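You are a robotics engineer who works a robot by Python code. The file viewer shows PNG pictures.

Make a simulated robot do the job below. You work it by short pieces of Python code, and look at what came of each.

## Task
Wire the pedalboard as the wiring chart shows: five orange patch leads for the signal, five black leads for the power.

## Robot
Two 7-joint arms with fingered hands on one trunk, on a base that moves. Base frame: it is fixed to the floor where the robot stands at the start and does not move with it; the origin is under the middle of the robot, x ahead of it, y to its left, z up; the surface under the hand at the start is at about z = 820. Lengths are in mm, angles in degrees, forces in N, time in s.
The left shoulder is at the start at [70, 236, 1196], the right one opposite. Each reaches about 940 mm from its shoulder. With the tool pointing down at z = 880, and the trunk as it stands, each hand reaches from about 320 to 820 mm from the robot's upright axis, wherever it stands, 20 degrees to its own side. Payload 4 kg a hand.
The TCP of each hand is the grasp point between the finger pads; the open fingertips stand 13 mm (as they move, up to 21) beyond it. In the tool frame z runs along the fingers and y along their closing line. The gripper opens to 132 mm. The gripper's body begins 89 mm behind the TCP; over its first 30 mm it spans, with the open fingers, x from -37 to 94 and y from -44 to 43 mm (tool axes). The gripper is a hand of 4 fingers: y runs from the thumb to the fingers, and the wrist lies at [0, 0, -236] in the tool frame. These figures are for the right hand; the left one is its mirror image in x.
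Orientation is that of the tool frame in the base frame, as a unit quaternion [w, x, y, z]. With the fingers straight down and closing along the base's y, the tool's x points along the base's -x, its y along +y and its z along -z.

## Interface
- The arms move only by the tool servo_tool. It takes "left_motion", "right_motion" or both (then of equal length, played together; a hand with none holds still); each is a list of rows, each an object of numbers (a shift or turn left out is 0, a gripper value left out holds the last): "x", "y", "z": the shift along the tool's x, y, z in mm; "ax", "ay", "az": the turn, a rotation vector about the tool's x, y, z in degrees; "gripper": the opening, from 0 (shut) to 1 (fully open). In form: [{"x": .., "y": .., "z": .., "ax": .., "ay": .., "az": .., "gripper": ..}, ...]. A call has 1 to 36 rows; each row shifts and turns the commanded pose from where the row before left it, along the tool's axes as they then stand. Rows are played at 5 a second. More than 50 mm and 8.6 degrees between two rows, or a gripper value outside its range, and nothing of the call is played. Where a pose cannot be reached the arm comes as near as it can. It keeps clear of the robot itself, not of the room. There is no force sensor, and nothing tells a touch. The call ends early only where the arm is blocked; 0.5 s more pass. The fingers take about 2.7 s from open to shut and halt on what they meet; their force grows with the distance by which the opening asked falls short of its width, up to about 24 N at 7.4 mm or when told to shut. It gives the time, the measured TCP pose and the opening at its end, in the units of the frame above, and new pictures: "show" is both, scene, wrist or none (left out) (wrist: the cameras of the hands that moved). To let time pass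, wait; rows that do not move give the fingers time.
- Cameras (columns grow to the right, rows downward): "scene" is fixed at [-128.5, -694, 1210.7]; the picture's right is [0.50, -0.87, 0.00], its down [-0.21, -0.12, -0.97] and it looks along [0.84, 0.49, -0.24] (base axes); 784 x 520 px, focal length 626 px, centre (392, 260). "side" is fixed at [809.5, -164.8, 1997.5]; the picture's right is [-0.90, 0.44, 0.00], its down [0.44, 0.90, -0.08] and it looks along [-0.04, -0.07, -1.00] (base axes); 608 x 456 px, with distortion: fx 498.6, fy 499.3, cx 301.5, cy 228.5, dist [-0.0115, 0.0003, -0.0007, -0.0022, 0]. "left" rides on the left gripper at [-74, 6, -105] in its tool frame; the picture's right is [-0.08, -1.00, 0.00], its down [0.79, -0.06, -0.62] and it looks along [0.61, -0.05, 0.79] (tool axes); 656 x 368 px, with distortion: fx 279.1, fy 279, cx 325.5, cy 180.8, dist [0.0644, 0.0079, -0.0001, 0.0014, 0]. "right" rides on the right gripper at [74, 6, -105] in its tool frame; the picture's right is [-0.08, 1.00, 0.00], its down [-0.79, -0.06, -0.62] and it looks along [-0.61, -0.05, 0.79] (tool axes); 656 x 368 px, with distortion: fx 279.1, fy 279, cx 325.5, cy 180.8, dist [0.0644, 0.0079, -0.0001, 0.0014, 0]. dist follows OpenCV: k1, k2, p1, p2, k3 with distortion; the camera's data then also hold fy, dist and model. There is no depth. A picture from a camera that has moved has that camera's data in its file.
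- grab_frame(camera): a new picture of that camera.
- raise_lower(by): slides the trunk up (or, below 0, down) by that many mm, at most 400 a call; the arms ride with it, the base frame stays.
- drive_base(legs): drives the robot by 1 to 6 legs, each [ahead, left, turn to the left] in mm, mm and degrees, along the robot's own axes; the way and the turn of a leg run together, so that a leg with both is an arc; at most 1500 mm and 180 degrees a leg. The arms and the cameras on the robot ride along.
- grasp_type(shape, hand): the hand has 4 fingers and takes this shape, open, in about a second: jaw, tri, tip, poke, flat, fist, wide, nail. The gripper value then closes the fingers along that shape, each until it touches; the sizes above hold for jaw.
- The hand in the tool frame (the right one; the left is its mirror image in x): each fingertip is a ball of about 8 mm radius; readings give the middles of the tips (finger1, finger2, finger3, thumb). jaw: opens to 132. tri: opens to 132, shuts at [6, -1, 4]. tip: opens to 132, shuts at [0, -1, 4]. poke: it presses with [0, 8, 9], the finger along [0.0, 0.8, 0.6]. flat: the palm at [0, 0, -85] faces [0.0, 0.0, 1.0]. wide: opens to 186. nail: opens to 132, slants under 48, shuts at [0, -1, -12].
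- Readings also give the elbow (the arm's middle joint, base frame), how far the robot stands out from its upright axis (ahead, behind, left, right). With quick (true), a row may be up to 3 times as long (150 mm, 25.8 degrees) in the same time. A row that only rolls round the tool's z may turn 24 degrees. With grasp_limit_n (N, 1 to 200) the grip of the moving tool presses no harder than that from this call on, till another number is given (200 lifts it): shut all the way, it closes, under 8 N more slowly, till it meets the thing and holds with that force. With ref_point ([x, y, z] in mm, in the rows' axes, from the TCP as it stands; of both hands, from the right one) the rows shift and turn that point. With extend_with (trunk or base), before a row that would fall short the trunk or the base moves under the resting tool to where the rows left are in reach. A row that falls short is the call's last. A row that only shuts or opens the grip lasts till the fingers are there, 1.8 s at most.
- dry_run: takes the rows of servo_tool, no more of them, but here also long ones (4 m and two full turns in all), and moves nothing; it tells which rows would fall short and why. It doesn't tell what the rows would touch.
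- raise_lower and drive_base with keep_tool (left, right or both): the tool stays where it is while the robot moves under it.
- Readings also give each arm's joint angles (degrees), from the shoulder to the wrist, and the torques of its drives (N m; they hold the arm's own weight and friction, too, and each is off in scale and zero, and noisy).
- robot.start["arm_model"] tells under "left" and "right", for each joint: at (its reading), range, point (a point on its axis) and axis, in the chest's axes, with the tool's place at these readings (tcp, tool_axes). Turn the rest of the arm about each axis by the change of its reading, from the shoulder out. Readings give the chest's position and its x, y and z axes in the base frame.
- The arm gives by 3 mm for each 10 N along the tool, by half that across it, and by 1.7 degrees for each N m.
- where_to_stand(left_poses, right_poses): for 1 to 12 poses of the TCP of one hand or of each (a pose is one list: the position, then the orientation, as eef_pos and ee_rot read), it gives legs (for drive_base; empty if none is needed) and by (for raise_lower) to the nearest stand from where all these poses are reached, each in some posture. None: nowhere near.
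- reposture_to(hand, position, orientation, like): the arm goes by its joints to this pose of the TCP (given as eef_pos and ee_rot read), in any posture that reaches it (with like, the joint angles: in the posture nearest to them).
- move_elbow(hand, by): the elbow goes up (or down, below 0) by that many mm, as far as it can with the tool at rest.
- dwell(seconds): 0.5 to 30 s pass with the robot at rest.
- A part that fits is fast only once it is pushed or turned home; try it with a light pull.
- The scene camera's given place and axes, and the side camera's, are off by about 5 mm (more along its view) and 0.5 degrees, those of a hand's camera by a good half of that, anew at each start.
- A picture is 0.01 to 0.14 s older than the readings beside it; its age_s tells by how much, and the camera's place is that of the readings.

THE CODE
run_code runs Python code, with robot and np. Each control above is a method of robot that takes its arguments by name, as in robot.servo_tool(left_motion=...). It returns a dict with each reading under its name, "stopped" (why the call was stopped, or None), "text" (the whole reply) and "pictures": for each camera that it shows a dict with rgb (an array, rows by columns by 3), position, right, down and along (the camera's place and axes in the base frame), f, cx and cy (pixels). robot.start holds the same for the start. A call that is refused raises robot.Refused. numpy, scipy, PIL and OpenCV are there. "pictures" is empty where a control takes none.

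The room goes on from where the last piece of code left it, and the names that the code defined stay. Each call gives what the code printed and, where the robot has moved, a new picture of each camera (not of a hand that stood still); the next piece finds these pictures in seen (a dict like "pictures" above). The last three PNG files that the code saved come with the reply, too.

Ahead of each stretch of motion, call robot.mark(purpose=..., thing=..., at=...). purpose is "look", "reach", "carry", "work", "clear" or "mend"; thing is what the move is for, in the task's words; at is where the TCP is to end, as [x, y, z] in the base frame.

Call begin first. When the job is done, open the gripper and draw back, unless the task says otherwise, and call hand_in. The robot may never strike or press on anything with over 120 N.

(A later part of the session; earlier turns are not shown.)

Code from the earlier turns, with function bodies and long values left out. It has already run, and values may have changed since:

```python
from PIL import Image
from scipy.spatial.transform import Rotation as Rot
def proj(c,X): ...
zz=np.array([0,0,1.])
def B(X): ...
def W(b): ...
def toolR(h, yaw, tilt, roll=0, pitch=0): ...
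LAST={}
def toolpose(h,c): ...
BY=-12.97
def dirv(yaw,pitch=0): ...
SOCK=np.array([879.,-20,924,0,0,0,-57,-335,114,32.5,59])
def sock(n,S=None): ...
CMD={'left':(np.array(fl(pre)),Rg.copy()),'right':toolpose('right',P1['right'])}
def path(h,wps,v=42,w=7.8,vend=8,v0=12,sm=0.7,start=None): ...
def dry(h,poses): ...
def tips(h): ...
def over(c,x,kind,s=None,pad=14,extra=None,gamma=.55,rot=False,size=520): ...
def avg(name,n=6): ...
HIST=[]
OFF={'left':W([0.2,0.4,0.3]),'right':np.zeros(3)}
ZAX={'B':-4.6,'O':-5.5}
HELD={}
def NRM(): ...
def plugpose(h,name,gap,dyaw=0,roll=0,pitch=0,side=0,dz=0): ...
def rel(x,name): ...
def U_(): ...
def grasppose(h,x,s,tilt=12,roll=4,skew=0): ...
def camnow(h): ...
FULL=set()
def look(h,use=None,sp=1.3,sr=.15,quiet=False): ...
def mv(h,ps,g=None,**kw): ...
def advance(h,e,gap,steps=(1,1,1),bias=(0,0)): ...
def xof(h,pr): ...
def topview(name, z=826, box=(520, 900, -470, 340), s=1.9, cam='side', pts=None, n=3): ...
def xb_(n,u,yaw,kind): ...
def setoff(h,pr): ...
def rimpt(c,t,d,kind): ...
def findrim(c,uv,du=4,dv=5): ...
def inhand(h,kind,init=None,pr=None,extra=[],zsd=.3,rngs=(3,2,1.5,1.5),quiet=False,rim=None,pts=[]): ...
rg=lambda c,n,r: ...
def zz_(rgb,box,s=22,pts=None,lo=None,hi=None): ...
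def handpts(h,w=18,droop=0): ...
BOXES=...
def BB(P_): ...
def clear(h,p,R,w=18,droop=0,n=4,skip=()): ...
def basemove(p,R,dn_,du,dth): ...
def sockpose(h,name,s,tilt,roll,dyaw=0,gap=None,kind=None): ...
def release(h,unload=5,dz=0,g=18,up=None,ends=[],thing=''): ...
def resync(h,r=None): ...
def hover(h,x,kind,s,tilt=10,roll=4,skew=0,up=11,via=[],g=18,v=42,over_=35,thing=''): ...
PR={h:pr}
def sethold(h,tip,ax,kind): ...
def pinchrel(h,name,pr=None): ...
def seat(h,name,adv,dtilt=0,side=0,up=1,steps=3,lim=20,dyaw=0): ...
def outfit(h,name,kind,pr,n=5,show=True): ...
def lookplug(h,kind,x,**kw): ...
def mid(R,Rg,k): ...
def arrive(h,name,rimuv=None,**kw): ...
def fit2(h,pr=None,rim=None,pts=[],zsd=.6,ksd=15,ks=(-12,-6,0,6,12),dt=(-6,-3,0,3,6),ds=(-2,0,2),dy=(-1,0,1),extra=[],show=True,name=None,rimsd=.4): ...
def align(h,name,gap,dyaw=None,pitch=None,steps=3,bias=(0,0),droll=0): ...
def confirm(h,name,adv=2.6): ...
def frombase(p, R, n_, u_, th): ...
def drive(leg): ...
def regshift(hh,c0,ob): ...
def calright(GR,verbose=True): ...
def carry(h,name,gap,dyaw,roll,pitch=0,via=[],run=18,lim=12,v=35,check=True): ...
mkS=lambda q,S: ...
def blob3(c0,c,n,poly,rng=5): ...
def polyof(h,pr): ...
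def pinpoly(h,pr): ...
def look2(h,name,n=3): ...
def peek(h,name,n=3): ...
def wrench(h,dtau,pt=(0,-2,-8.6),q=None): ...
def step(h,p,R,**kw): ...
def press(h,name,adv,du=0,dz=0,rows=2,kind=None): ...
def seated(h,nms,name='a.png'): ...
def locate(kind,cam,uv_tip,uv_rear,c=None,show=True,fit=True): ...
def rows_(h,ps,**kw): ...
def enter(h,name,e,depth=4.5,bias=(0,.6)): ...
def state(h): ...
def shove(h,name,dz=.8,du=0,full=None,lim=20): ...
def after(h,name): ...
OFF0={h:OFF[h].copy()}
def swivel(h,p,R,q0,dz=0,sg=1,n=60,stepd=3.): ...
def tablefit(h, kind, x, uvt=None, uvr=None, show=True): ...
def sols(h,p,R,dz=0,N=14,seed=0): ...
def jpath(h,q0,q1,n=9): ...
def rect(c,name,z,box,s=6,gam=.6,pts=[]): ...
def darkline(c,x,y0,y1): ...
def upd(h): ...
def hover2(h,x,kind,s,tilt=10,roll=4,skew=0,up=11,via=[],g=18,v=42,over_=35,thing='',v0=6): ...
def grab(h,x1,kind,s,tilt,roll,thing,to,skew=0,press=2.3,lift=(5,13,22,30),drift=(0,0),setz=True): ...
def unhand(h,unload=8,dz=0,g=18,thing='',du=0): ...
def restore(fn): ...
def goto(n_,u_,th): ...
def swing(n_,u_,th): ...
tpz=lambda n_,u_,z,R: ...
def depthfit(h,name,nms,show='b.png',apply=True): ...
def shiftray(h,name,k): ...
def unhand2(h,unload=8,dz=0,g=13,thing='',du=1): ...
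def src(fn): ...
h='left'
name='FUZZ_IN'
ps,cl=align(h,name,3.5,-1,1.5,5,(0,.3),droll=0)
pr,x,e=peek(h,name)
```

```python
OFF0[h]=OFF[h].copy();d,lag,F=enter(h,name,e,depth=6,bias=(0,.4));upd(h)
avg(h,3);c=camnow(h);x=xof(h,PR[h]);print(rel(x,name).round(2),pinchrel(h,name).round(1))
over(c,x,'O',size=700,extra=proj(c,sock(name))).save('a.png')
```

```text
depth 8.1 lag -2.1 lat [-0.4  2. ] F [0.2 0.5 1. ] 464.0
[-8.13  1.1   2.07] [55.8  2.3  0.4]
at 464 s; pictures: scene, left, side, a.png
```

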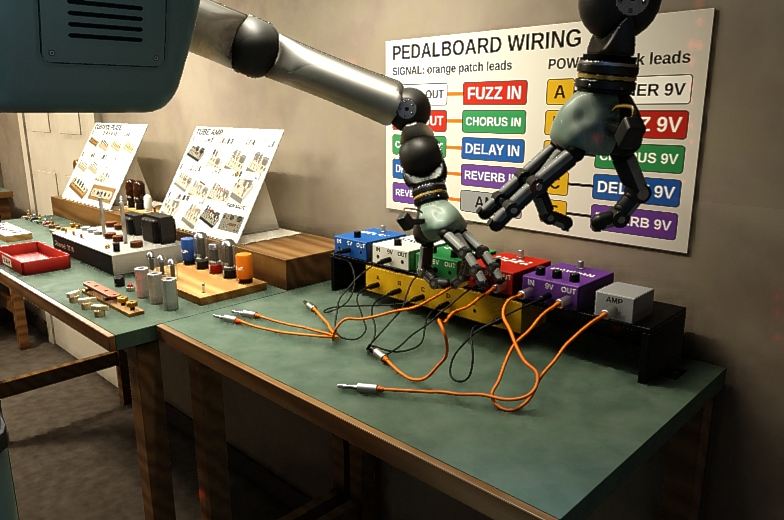

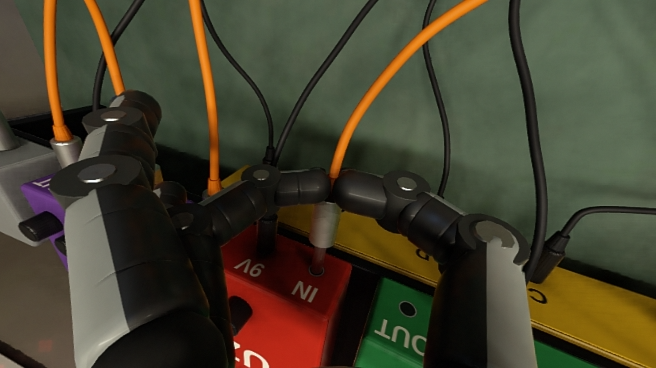

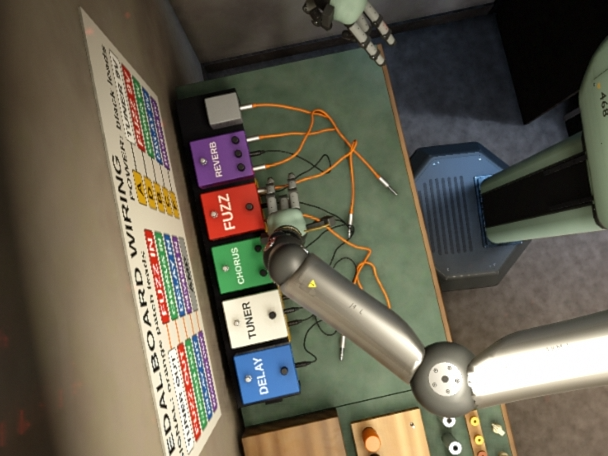

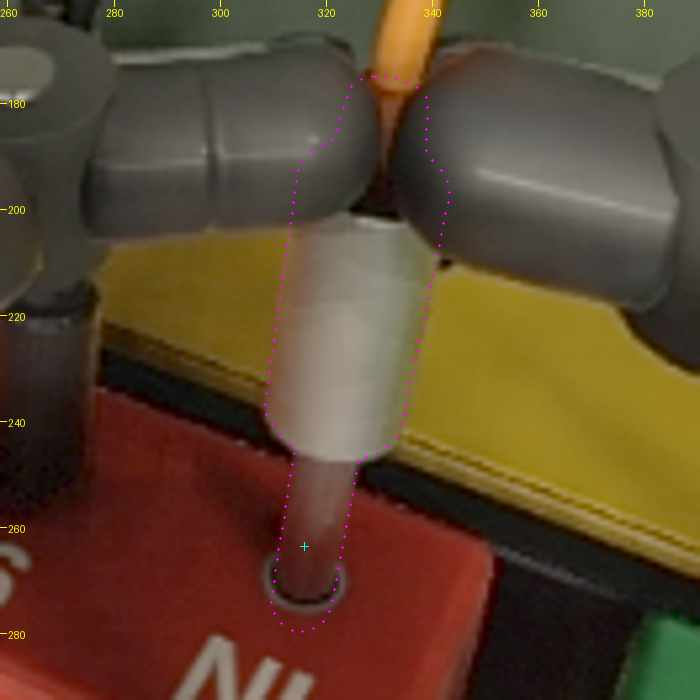

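```python
OFF[h]=OFF0[h].copy();PR[h]=(CMD[h][0]+OFF[h],CMD[h][1]);pr,ob=look(h,use=['CHORUS_OUT','D','E']) if False else (PR[h],None)
print(pinchrel(h,name).round(1))
p,R=CMD[h];t,d_,_=HELD[h];g=t-d_*t[0]/d_[0];ps=[]
for k in(.5,1):
    Ri=Rot.from_euler('z',-2.5*k,degrees=True).as_matrix()@R
    ps.append((p+R@g-Ri@g+k*(5*NRM()-1.0*U_()+1.0*zz),Ri))
print(clear(h,ps[-1][0]+OFF[h]+18*NRM(),ps[-1][1],0,2))
rows_(h,ps,grasp_limit_n=20);state(h)
ok=shove(h,name,0,0);print(ok)
pr=after(h,name)
```

```text
[58.   1.2 -1.3]
[(('pedals', 'idleF'), 3.9), (('FUZZ_OUT', 'idleF'), 7.1), (('CHORUS_9V', 'thumb'), 8.8), (('knobs', 'idleF'), 9.2)]
  depth 9.2 lag 1.6 lat [-2.2  2.8] F [ 3.5 -0.4 -0.9] 465.2
  depth 9.2 lag 1.6 lat [-2.2  2.8] F [ 3.5 -0.4 -0.9] 465.2
  depth 12.6 lag 7.2 lat [-2.4  3.2] F [15.9 -2.  -2.5] 465.9
  depth 13.6 lag 8.7 lat [-2.5  4.2] F [20.1 -3.8 -5. ] 466.6
  depth 17.2 lag 3.3 lat [-2.   4.5] F [ 9.3 -1.1 -1. ] 467.3
  freed by (0, 2)
  depth 19.7 lag 9.8 lat [-2.5  4.6] F [21.4 -2.7 -4.4] 467.9
  depth 24.4 lag 2.3 lat [-2.3  5.8] F [13.3 -1.8 -1.4] 468.5
  freed by (0, 2)
  depth 30.7 lag 5.1 lat [-1.1  5.7] F [15.7 -2.5 -1.8] 469.4
  depth 30.7 lag 7.5 lat [-1.2  5.6] F [18.6 -2.8 -2.5] 469.9
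  at the stop
True
 reg d [-0.76 -1.26 -1.69] [-0.05  0.01  0.01] res [('CHORUS_IN', 0.0)]
 pinch [33.8  0.5  2.3]
at 470 s; pictures: scene, left, side, a.png
```

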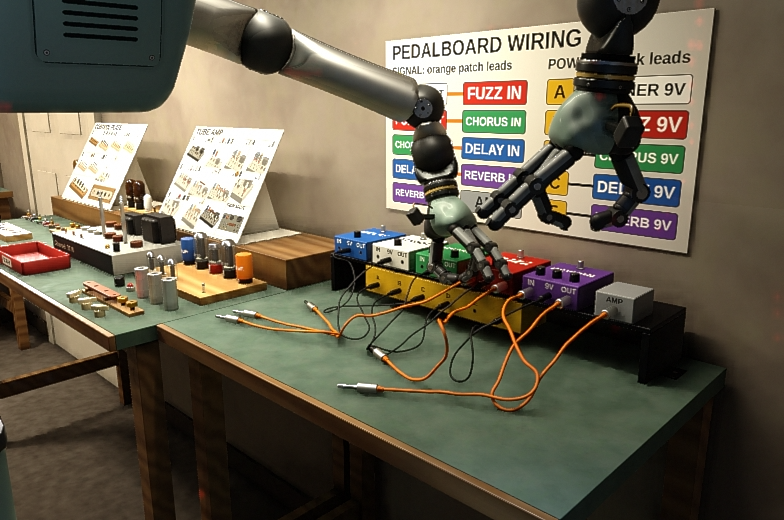

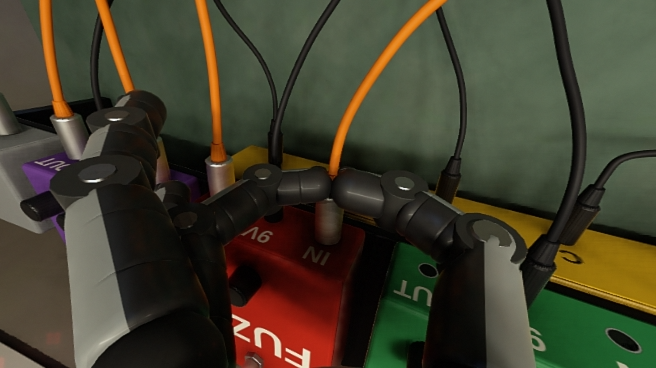

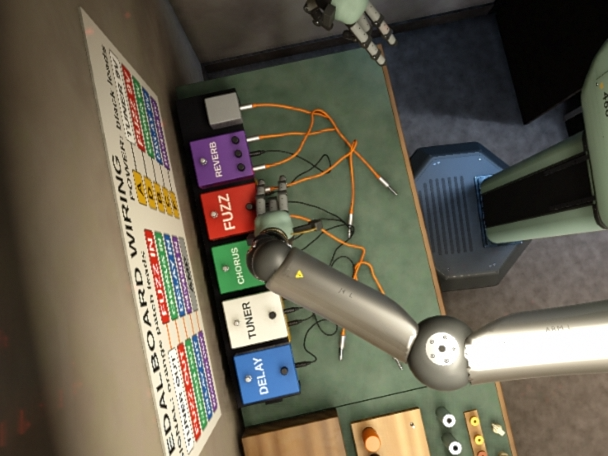

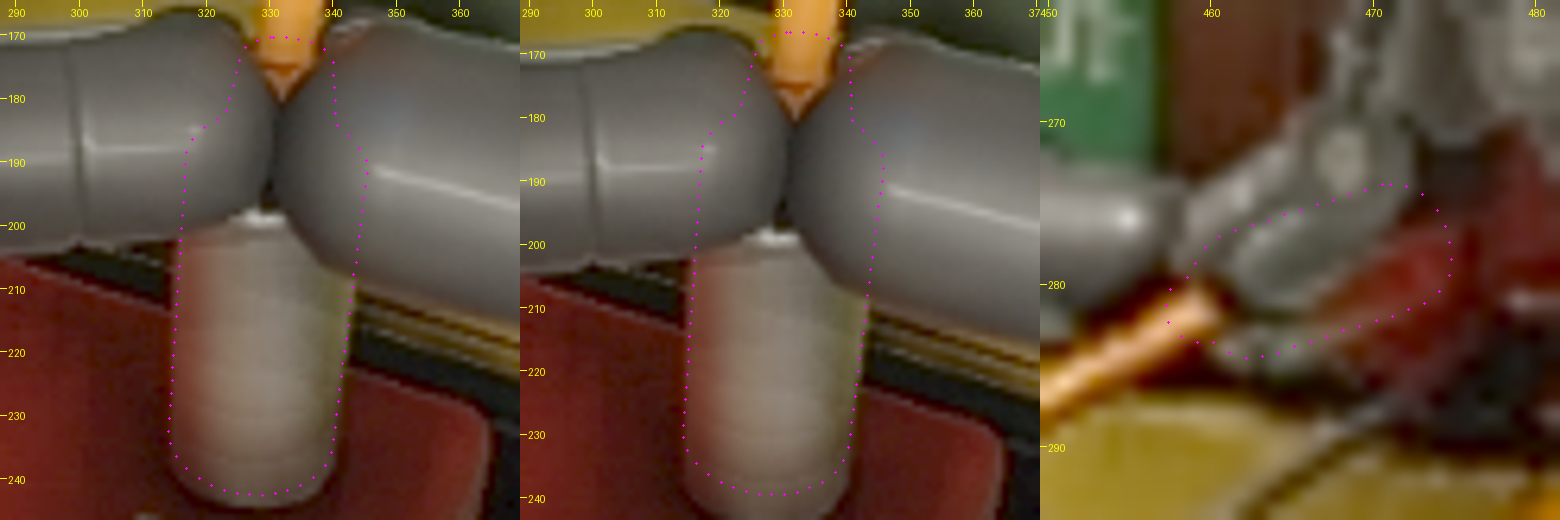

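```python
FULL.add(name)
via=unhand(h,9,-2,20,'orange patch lead in FUZZ IN')
Rp=toolR(h,BY+45,4,4.5);R=CMD[h][1]
ps=path(h,via+[(W(np.array([760,0,1010.])),mid(R,Rp,.4)),(W(np.array([660,260,1040.])),Rp)],v=42,vend=8,v0=8)
dry(h,ps);robot.mark(purpose='clear',thing='orange patch lead in FUZZ IN',at=ps[-1][0].tolist())
r=mv(h,ps,20);OFF[h]=np.zeros(3)
topview('a.png',box=(520,900,-400,360),s=2.0)
```

```text
dry 13 every row is in reach
left fingertips at the last pose, as now bent (base frame): [[737.0, 7.0, 1059.0], [712.0, 91.0, 1053.0], [776.0, 32.0, 1062.0], [692.0, 124.0, 1052.0]]
left rows 13 B [ 660.1  261.2 1040.2] err [0.14 1.23 0.2 ] [ 0.06  0.43 -0.06] w 20.7 tips [-0.2, 17.7, -10.4] [-0.4, -18.3, -13.0] q [  91.   75. -100.  130.  -80.  -10.  107.] t 474.9
at 475 s; pictures: scene, left, side, a.png
```

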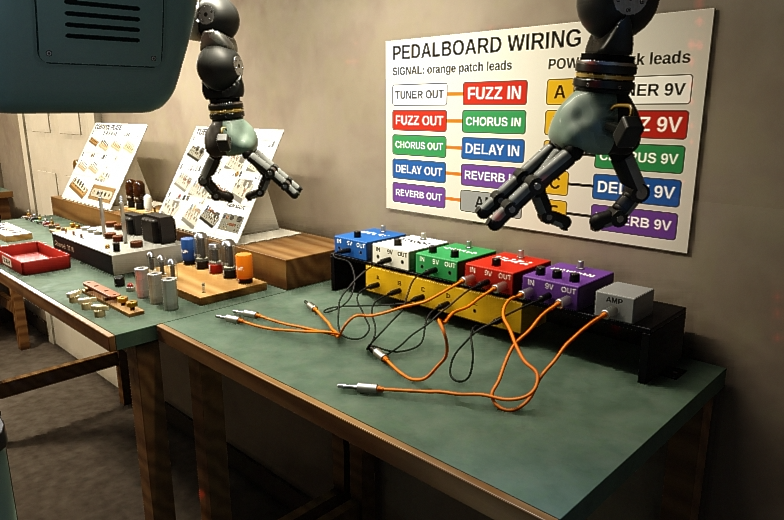

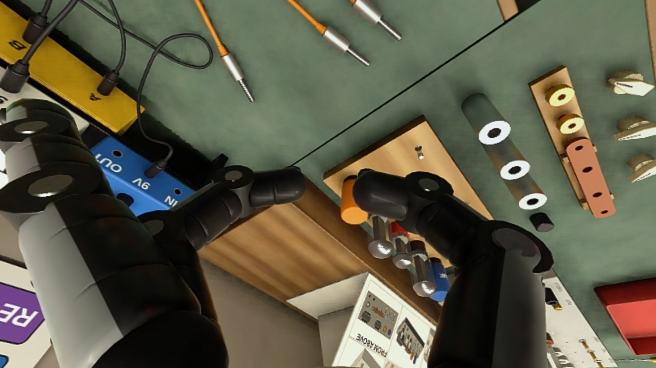

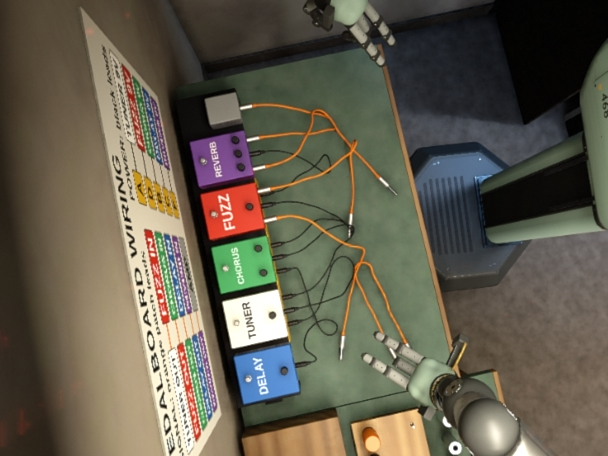

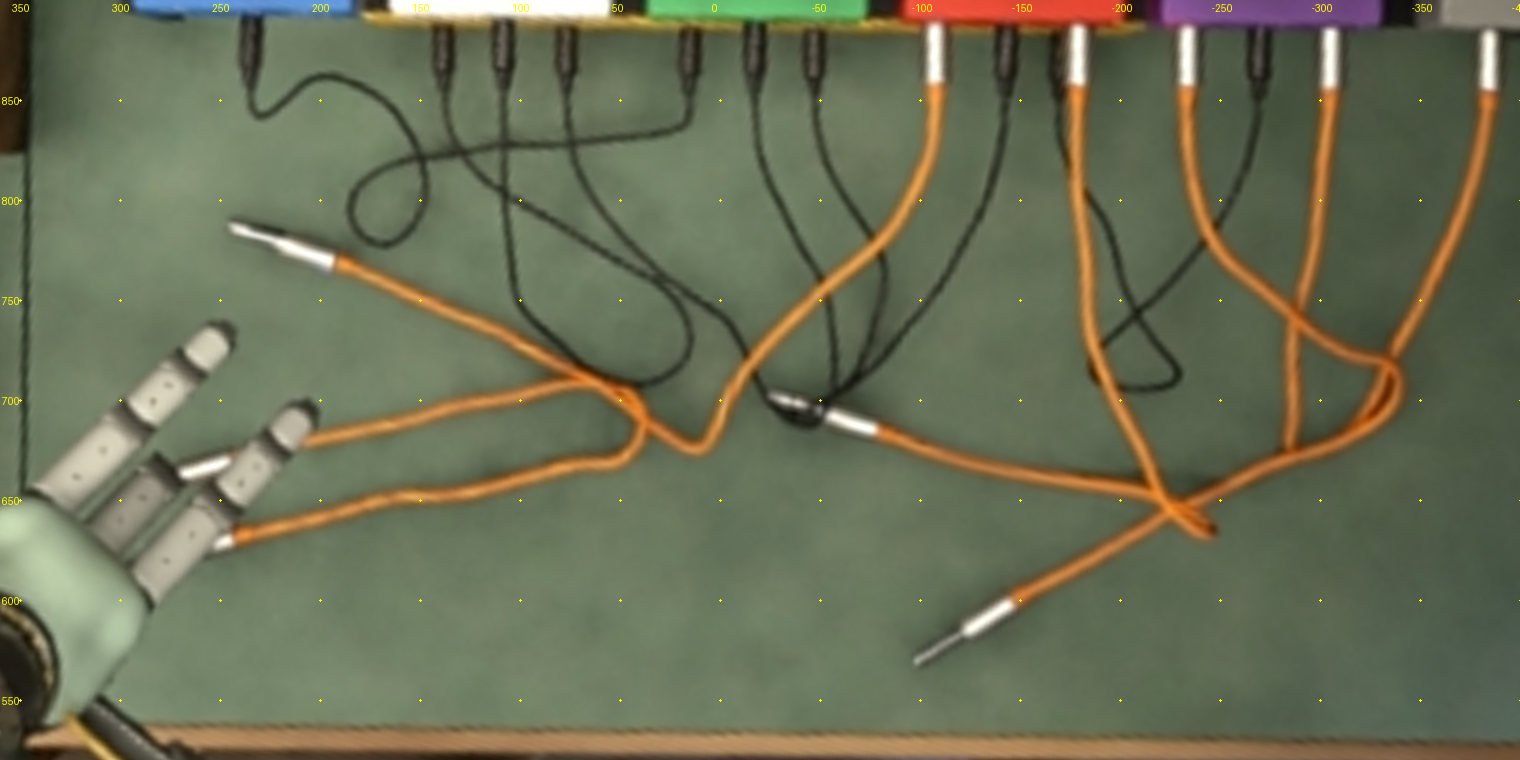

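```python
resync(h);avg(h,4)
xf=tablefit(h,'O',xb_(652,298,107,'O'),uvt=(368,64),uvr=(321,27));Image.open('b.png').save('c.png')
xn=tablefit(h,'O',xb_(617,299,105,'O'),uvt=(400,39),uvr=(354,0))
xo=tablefit(h,'O',xb_(788,245,71,'O'),uvt=(252,101),uvr=(221,46),show=False)
d=dirv(xn[3]);l=np.cross(zz,d)
for s in(0,29,57,65): 
    v=xf[:3]-s*dirv(xf[3])-xn[:3];print(s,'twin s',-(v@d).round(1),'lat',(v@l).round(1))
rect(camnow(h),'a.png',827,(590,810,150,330),s=5)
```

```text
fit tip [653.7 296.6 827.9] yaw 104.6 pitch 0.0 [] sd [0.3 0.5 0.7 0.5 1. ] [(104, 0.28)]
[653.7 296.6 827.9] 104.6 shift [-1.2 -1.7  0. ]
fit tip [616.5 297.3 828. ] yaw 104.4 pitch 0.1 [] sd [0.2 0.4 0.7 0.4 1. ] [(73, 0.12)]
[616.5 297.3 828. ] 104.4 shift [-0.3 -1.4  0.1]
fit tip [790.3 244.9 827.8] yaw 69.1 pitch -0.1 [] sd [0.5 0.4 0.7 0.7 1. ] [(114, 0.38)]
[790.3 244.9 827.8] 69.1 shift [ 1.4 -0.7 -0.1]
0 twin s 10.0 lat -35.8
29 twin s 39.0 lat -35.9
57 twin s 67.0 lat -36.0
65 twin s 75.0 lat -36.1
at 475 s; pictures: c.png, b.png, a.png
```

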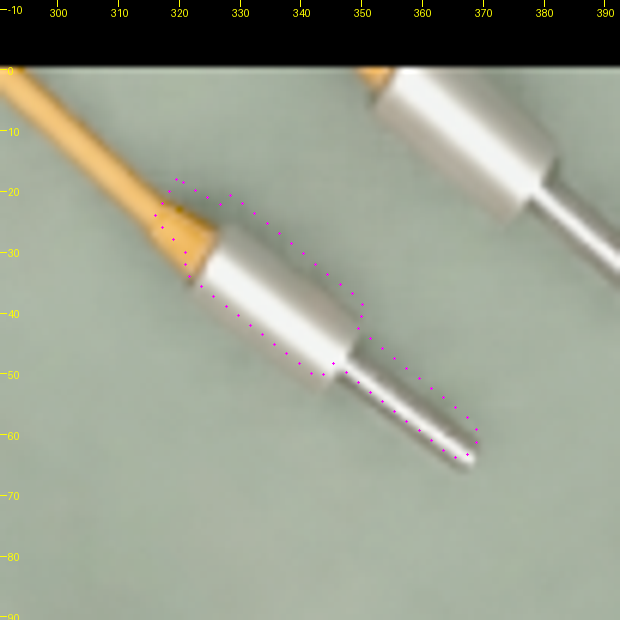

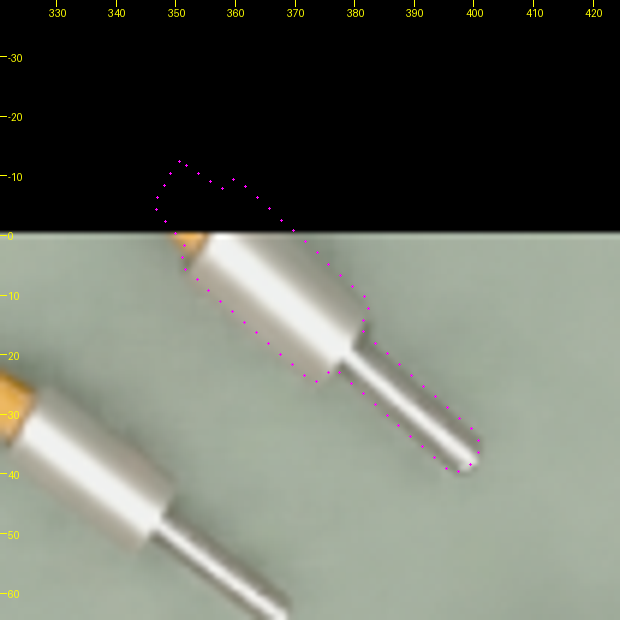

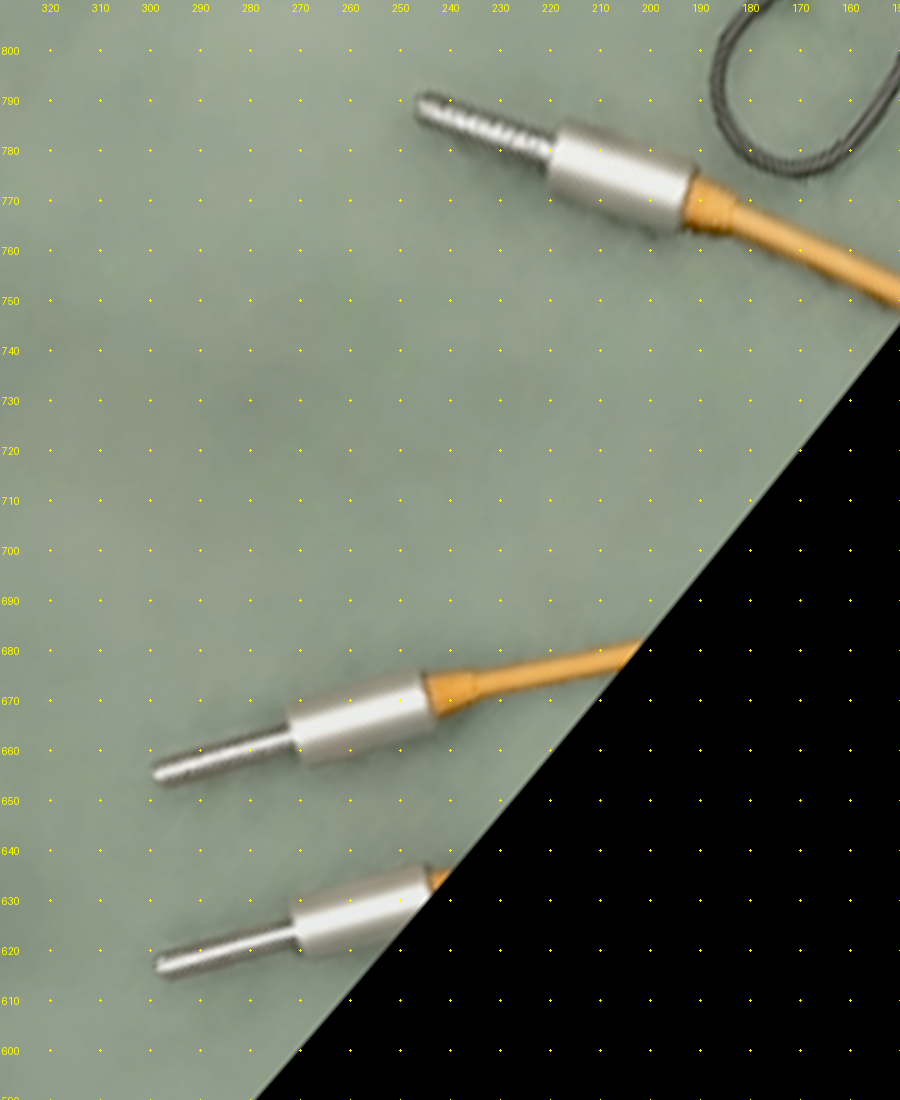

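```python
h='right';OFF[h]=np.zeros(3);ZAX['O']=-7.4
xn=xb_(617,299,105,'O')
sethold(h,[-65,-2.5,-8],[-2.5,-7.4],'O')
pk=grasppose(h,xn,61,4,4.5);co=plugpose(h,'CHORUS_OUT',-29,0,4,1)
sethold('left',[65.5,-1,-8],[-2.4,-8.4],'O')
lk=grasppose('left',xb_(703,-25,70,'O'),61,4,4.5);ci=plugpose('left','CHORUS_IN',-29,-1,24,1)
def best(hh,pp,b):
    s=sols(hh,*frombase(*pp,*b));s=[a for a in s if a[0][2]<-40];return max(s,key=lambda a:a[1]) if s else None
for b in[(231,-35,0),(231,-35,8),(231,-35,15),(231,-35,22),(215,20,5),(215,20,12),(200,60,0),(200,60,12),(200,90,-2)]:
    print(b,'eq',round(b[1]+650*np.tan(np.radians(b[2]))))
    for nm,hh,pp in[('pick O5','right',pk),('CH_OUT','right',co),('pick L2','left',lk),('CH_IN','left',ci)]: print('   ',nm,best(hh,pp,b))
```

```text
(231, -35, 0) eq -35
    pick O5 None
    CH_OUT ([78, -1, -104, 44, -69, 4, 48], 15)
    pick L2 ([14, -6, -49, 79, 35, -91, -6], 17)
    CH_IN ([73, 20, -94, 60, -58, 9, 39], 26)
(231, -35, 8) eq 56
    pick O5 None
    CH_OUT ([79, 14, -104, 60, -67, 1, 56], 17)
    pick L2 ([18, -10, -44, 73, -26, -89, 43], 13)
    CH_IN ([74, 4, -98, 44, -59, 15, 33], 25)
(231, -35, 15) eq 139
    pick O5 ([45, -20, -51, 33, -67, -58, -67], 3)
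    CH_OUT ([79, 26, -103, 71, -66, -2, 61], 18)
    pick L2 ([21, -15, -49, 66, -28, -86, 43], 8)
    CH_IN ([77, -12, -117, 30, -51, 33, 39], 11)
(231, -35, 22) eq 228
    pick O5 ([63, -10, -98, 48, -68, -12, -27], 13)
    CH_OUT ([78, 38, -102, 80, -66, -4, 64], 18)
    pick L2 ([23, -20, -54, 58, -27, -83, 42], 3)
    CH_IN None
(215, 20, 5) eq 77
    pick O5 ([41, -23, -47, 34, -64, -64, -79], 0)
    CH_OUT ([79, 15, -104, 56, -67, 3, 48], 17)
    pick L2 ([23, -14, -46, 63, -27, -86, 49], 9)
    CH_IN ([74, -2, -100, 37, -58, 18, 36], 21)
(215, 20, 12) eq 158
    pick O5 ([62, -14, -98, 46, -69, -13, -35], 9)
    CH_OUT ([79, 27, -103, 67, -66, 0, 54], 18)
    pick L2 ([27, -20, -51, 54, -26, -82, 48], 3)
    CH_IN ([78, -17, -130, 26, -39, 41, 53], 6)
(200, 60, 0) eq 60
    pick O5 ([43, -23, -50, 33, -67, -62, -80], 0)
    CH_OUT ([79, 7, -104, 42, -68, 7, 38], 16)
    pick L2 ([28, -16, -44, 56, -27, -84, 53], 7)
    CH_IN ([74, -1, -100, 34, -57, 18, 38], 22)
(200, 60, 12) eq 198
    pick O5 ([64, -6, -100, 56, -68, -11, -32], 16)
    CH_OUT ([79, 30, -102, 65, -66, 1, 48], 18)
    pick L2 None
    CH_IN None
(200, 90, -2) eq 67
    pick O5 ([52, -20, -75, 36, -74, -36, -62], 3)
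    CH_OUT ([79, 7, -105, 40, -68, 8, 34], 16)
    pick L2 ([30, -18, -45, 50, -27, -82, 56], 5)
    CH_IN ([74, -2, -100, 34, -56, 17, 40], 21)
at 475 s; pictures: none, as the robot has not moved
```

```python
swing(231,-35,23)
x0=np.array(LAST['robot x, y, heading']);print(B(np.r_[x0[:2],0]),x0[2]-BY)
robot.mark(purpose='reach',thing='orange patch lead for CHORUS OUT - DELAY IN',at=pk[0].tolist())
r=drive([0,0,round(23-(x0[2]-BY),1)])
topview('a.png',box=(520,900,-400,360),s=2.0)
print(sols(h,*pk),LAST['right_joint angles'])
```

```text
left_eef_pos [ 456.  435. 1040.]
right_eef_pos [ 784. -140. 1075.]
left_elbow [ 181.  557. 1389.]
right_elbow [ 670. -423. 1440.]
[231.00553257 -35.25228962   0.        ] -6.83
left [ 464.  434. 1039.]
right [ 783. -146. 1075.]
None base [227.8 -33.7   0. ] 21.97 476.6
[([63, -9, -98, 49, -68, -12, -27], 14), ([26, -16, -24, 56, -52, -86, -93], 7)] [108.5, 61.3, -114.6, 113.0, -74.1, 8.5, -5.9]
at 477 s; pictures: scene, right, left, side, a.png
```

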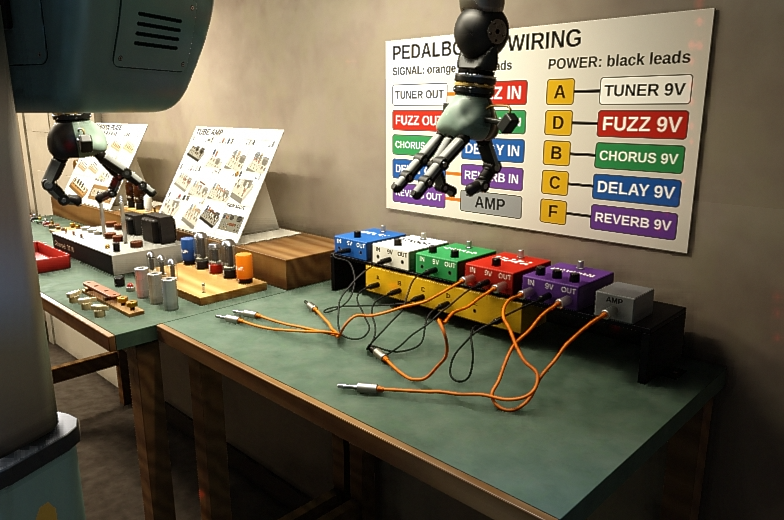

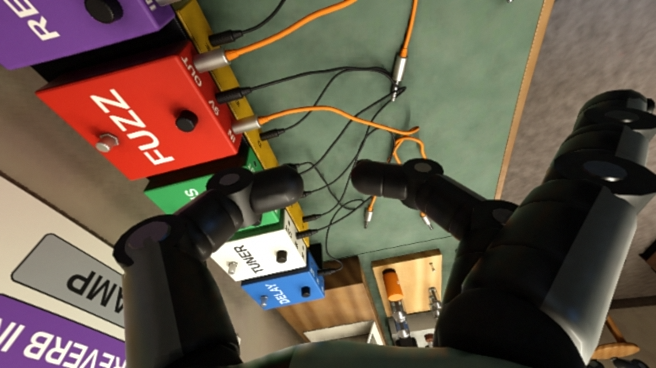

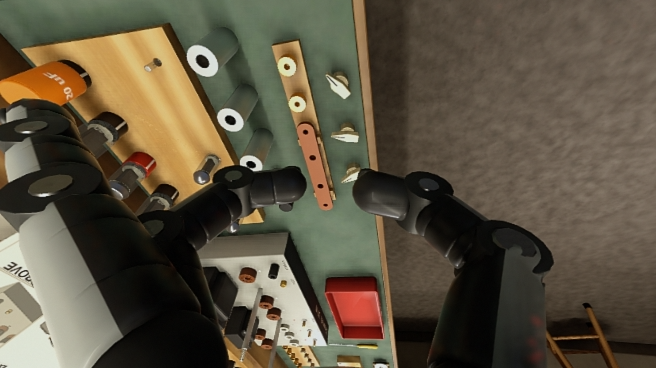

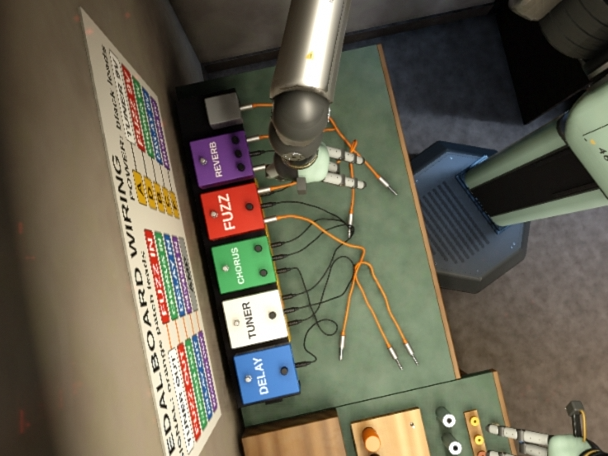

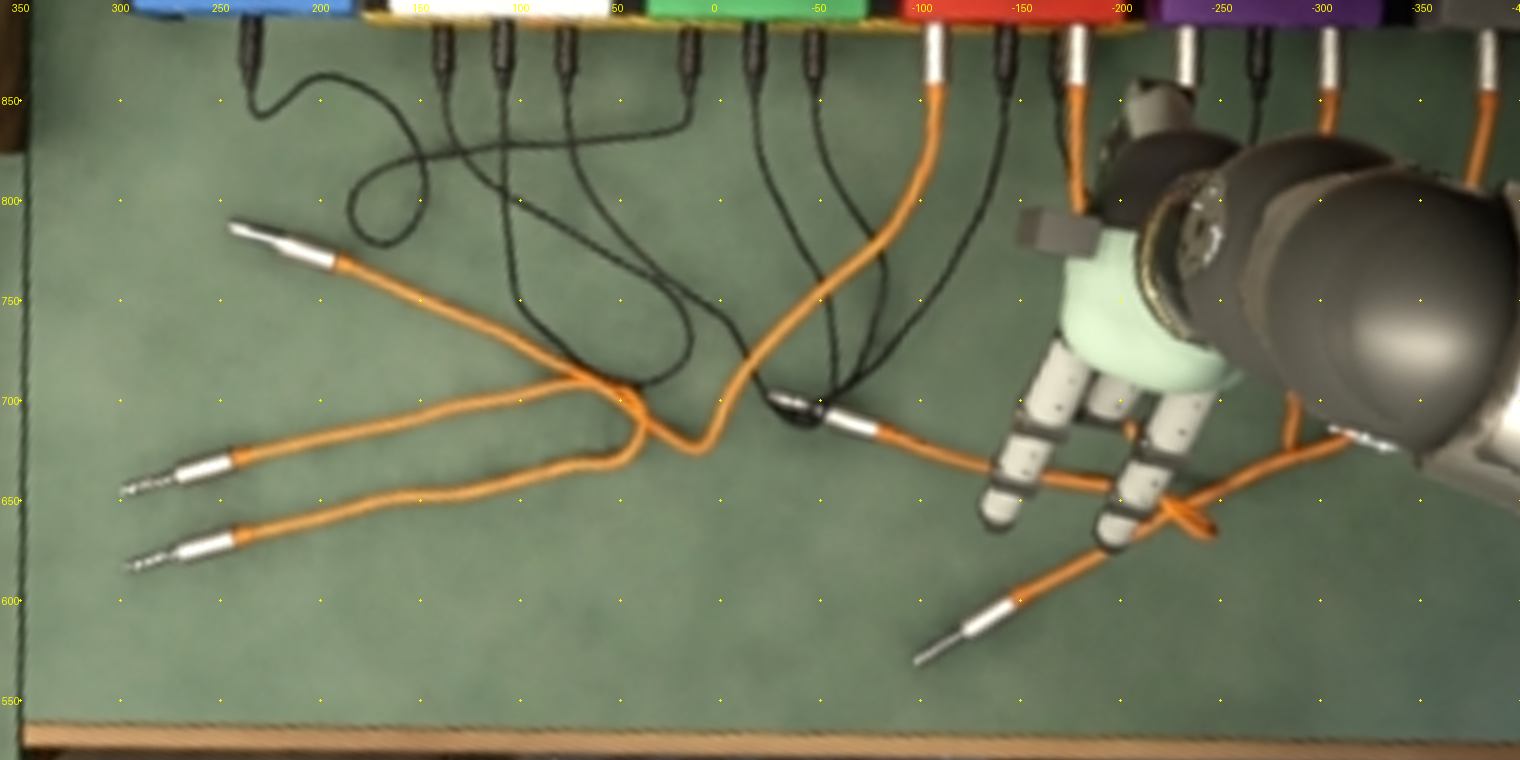

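```python
Rg=toolR(h,xn[3],4,4.5);d=dirv(xn[3]);l=np.cross(zz,d)
th=xn[:3]-61*d-19.5*l;th[2]=821+8.5+24
tp=th-Rg@np.array([0,-43,4.]);R=CMD[h][1]
ps=path(h,[(W(np.array([690,60,1010.])),mid(R,Rg,.6)),(tp+45*zz,Rg),(tp,Rg)],v=42,vend=6,v0=8)
r=dry(h,ps)
if 'every row' in r['text']:
    robot.mark(purpose='reach',thing='orange patch lead for CHORUS OUT - DELAY IN',at=pk[0].tolist())
    r=mv(h,ps,66);print(tips(h))
    x1=tablefit(h,'O',xn)
```

```text
dry 15 every row is in reach
right fingertips at the last pose, as now bent (base frame): [[547.0, 63.0, 880.0], [630.0, 89.0, 873.0], [546.0, 109.0, 884.0], [669.0, 90.0, 872.0]]
right rows 15 B [612.5 233.4 862.7] err [ 1.94 -0.39  1.8 ] [ 0.01  0.14 -0.17] w 66.4 tips [-0.8, 41.1, 1.3] [-0.5, -42.9, -0.4] q [  79.   -8. -118.   69.  -58.    3.   -3.] t 480.6
[[ 22.4 103.1 -11.8]
 [ -0.8  41.1   1.3]
 [-23.8 103.4 -12. ]
 [ -0.5 -42.9  -0.4]]
fit tip [613.8 298.5 827.5] yaw 105.5 pitch -0.5 [] sd [0.2 0.4 0.6 0.3 0.8] [(141, 0.23)]
[613.8 298.5 827.5] 105.5 shift [-3.2 -0.5 -0.4]
at 481 s; pictures: scene, right, side, b.png
```

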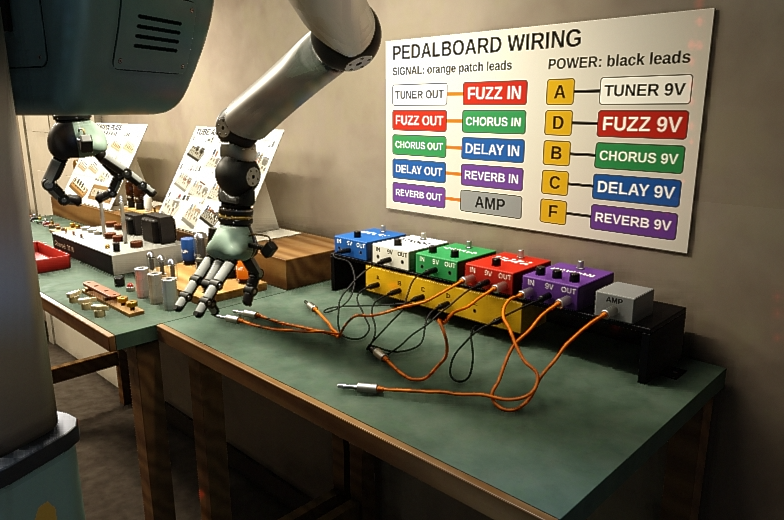

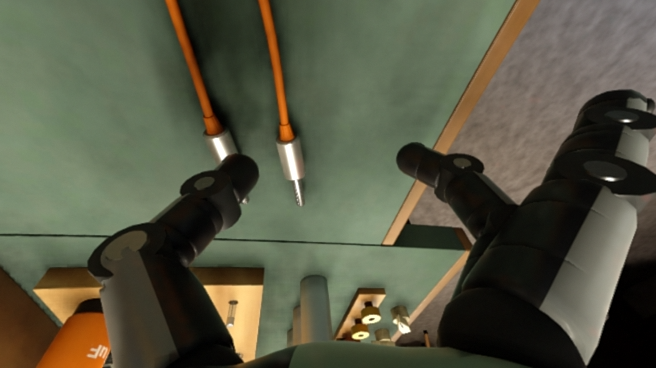

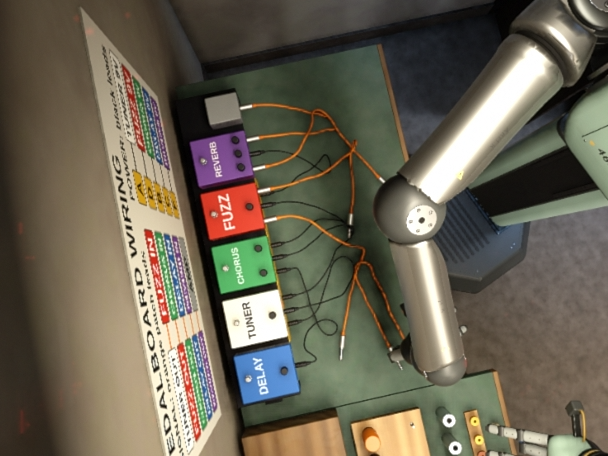

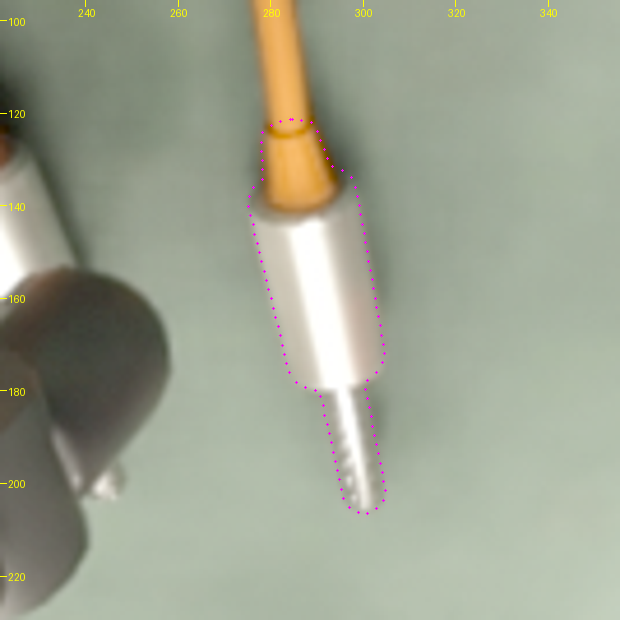

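```python
OFF[h][2]=(LAST[h+'_eef_pos'][2]+toolpose(h,HIST[-1][1])[0][2])/2-CMD[h][0][2];print(OFF[h])
xf1=tablefit(h,'O',xb_(652,298,106,'O'),show=False)
Rg=toolR(h,x1[3],4,4.5);d=dirv(x1[3]);l=np.cross(zz,d);tt=tips(h)[3]
v=xf1[:3]-51*dirv(xf1[3])-x1[:3];print('twin',-(v@d),v@l)
def thp(lat,z): 
    t=x1[:3]-61*d-lat*l;t[2]=z;return (t-Rg@tt-OFF[h],Rg)
ps=[thp(16.5,847),thp(16.5,840),thp(17,834),thp(19,830.6),thp(24,830.3),thp(31,830.3),thp(38,830.3),thp(43,830.3),thp(44.5,830.3)]
tp,_=grasppose(h,x1,61,4,4.5);tp=tp-[0,0,1.5]+14*zz
print(B(ps[-1][0]).round(1),B(tp).round(1))
robot.mark(purpose='reach',thing='orange patch lead for CHORUS OUT - DELAY IN',at=(tp-14*zz).tolist())
r=mv(h,ps+[(tp,Rg)],[None]*len(ps)+[21])
x2=tablefit(h,'O',x1)
```

```text
[0.         0.         1.67359606]
fit tip [651.6 290.2 827.8] yaw 104.9 pitch 0.0 [] sd [0.5 0.4 0.7 0.6 1. ] [(110, 0.24)]
[651.6 290.2 827.8] 104.9 shift [-0.4 -7.8 -0.1]
twin 69.02461465353947 -33.66505200019983
[631.9 239.7 831.6] [628.3 239.7 831.4]
right rows 10 B [628.3 238.  834.8] err [-0.05 -1.77  3.39] [-0.02  0.08 -0.15] w 50.0 tips [0.6, 29.0, -11.0] [-0.1, -30.4, -13.9] q [  75.  -11. -121.   60.  -56.    6.   -8.] t 483.1
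fit tip [615.8 299.  827.5] yaw 106.2 pitch -0.6 [] sd [0.1 0.4 0.4 0.2 0.5] [(154, 0.19)]
[615.8 299.  827.5] 106.2 shift [ 1.9  0.5 -0.1]
at 484 s; pictures: scene, right, side, b.png
```

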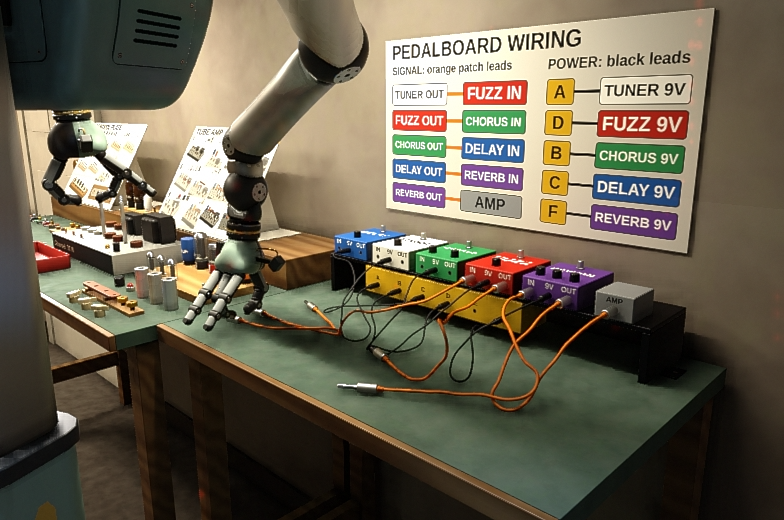

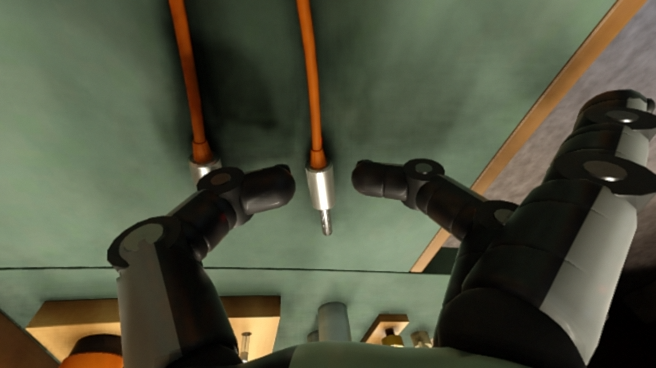

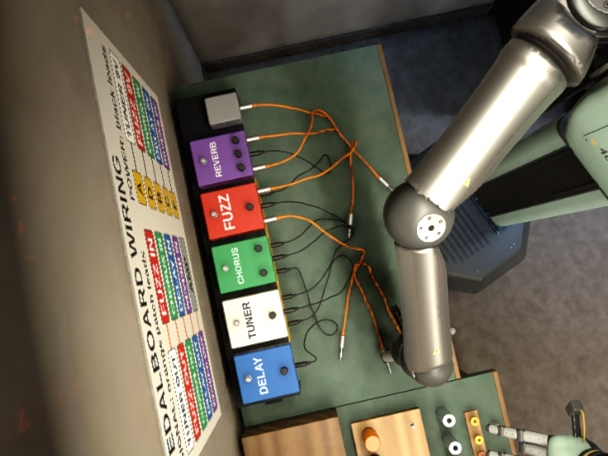

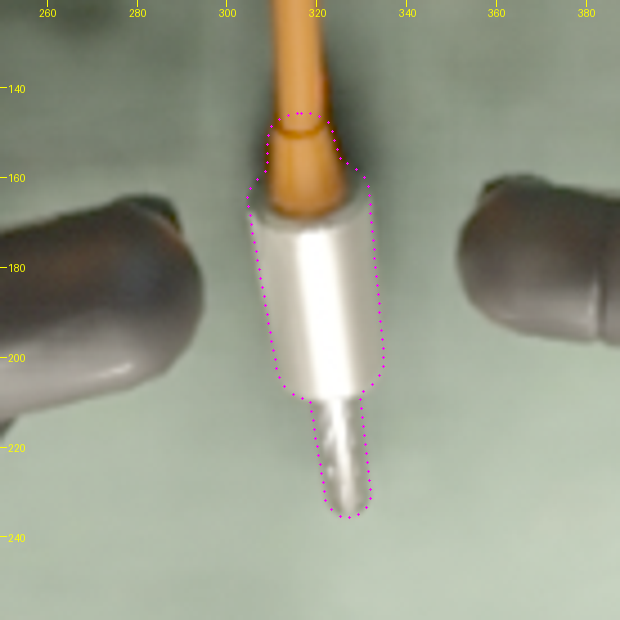

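```python
r=grab(h,x2,'O',61,4,4.5,'orange patch lead for CHORUS OUT - DELAY IN','orange patch lead to CHORUS OUT',press=1.6,drift=(0,-.25))
```

```text
OFF [0.  0.  2.6]
right rows 4 B [632.3 239.5 818.6] err [ 1.31 -0.94  3.52] [-0.12  0.09 -0.29] w 21.2 tips [-0.5, 17.9, -10.4] [-0.2, -19.5, -13.4] q [  73.  -12. -122.   55.  -54.    7.  -11.] t 485.0
[24.39, -3.51, 4.3, -0.11, 0.06, 0.27, 0.05]
right rows 1 B [631.7 240.6 817.9] err [0.73 0.16 2.84] [-0.14  0.18 -0.25] w 8.6 tips [0.3, 10.4, -10.8] [0.1, -15.5, -13.8] q [  73.  -12. -122.   55.  -54.    7.  -11.] t 486.5
right rows 4 B [632.9 231.4 847.7] err [ 1.94 -1.58  2.67] [ 0.12  0.14 -0.27] w 0.0 tips [0.0, 5.9, -10.3] [0.6, -11.7, -11.9] q [  77.   -8. -119.   64.  -56.    5.   -8.] t 488.2
at 488 s; pictures: scene, right, side, a.png
```

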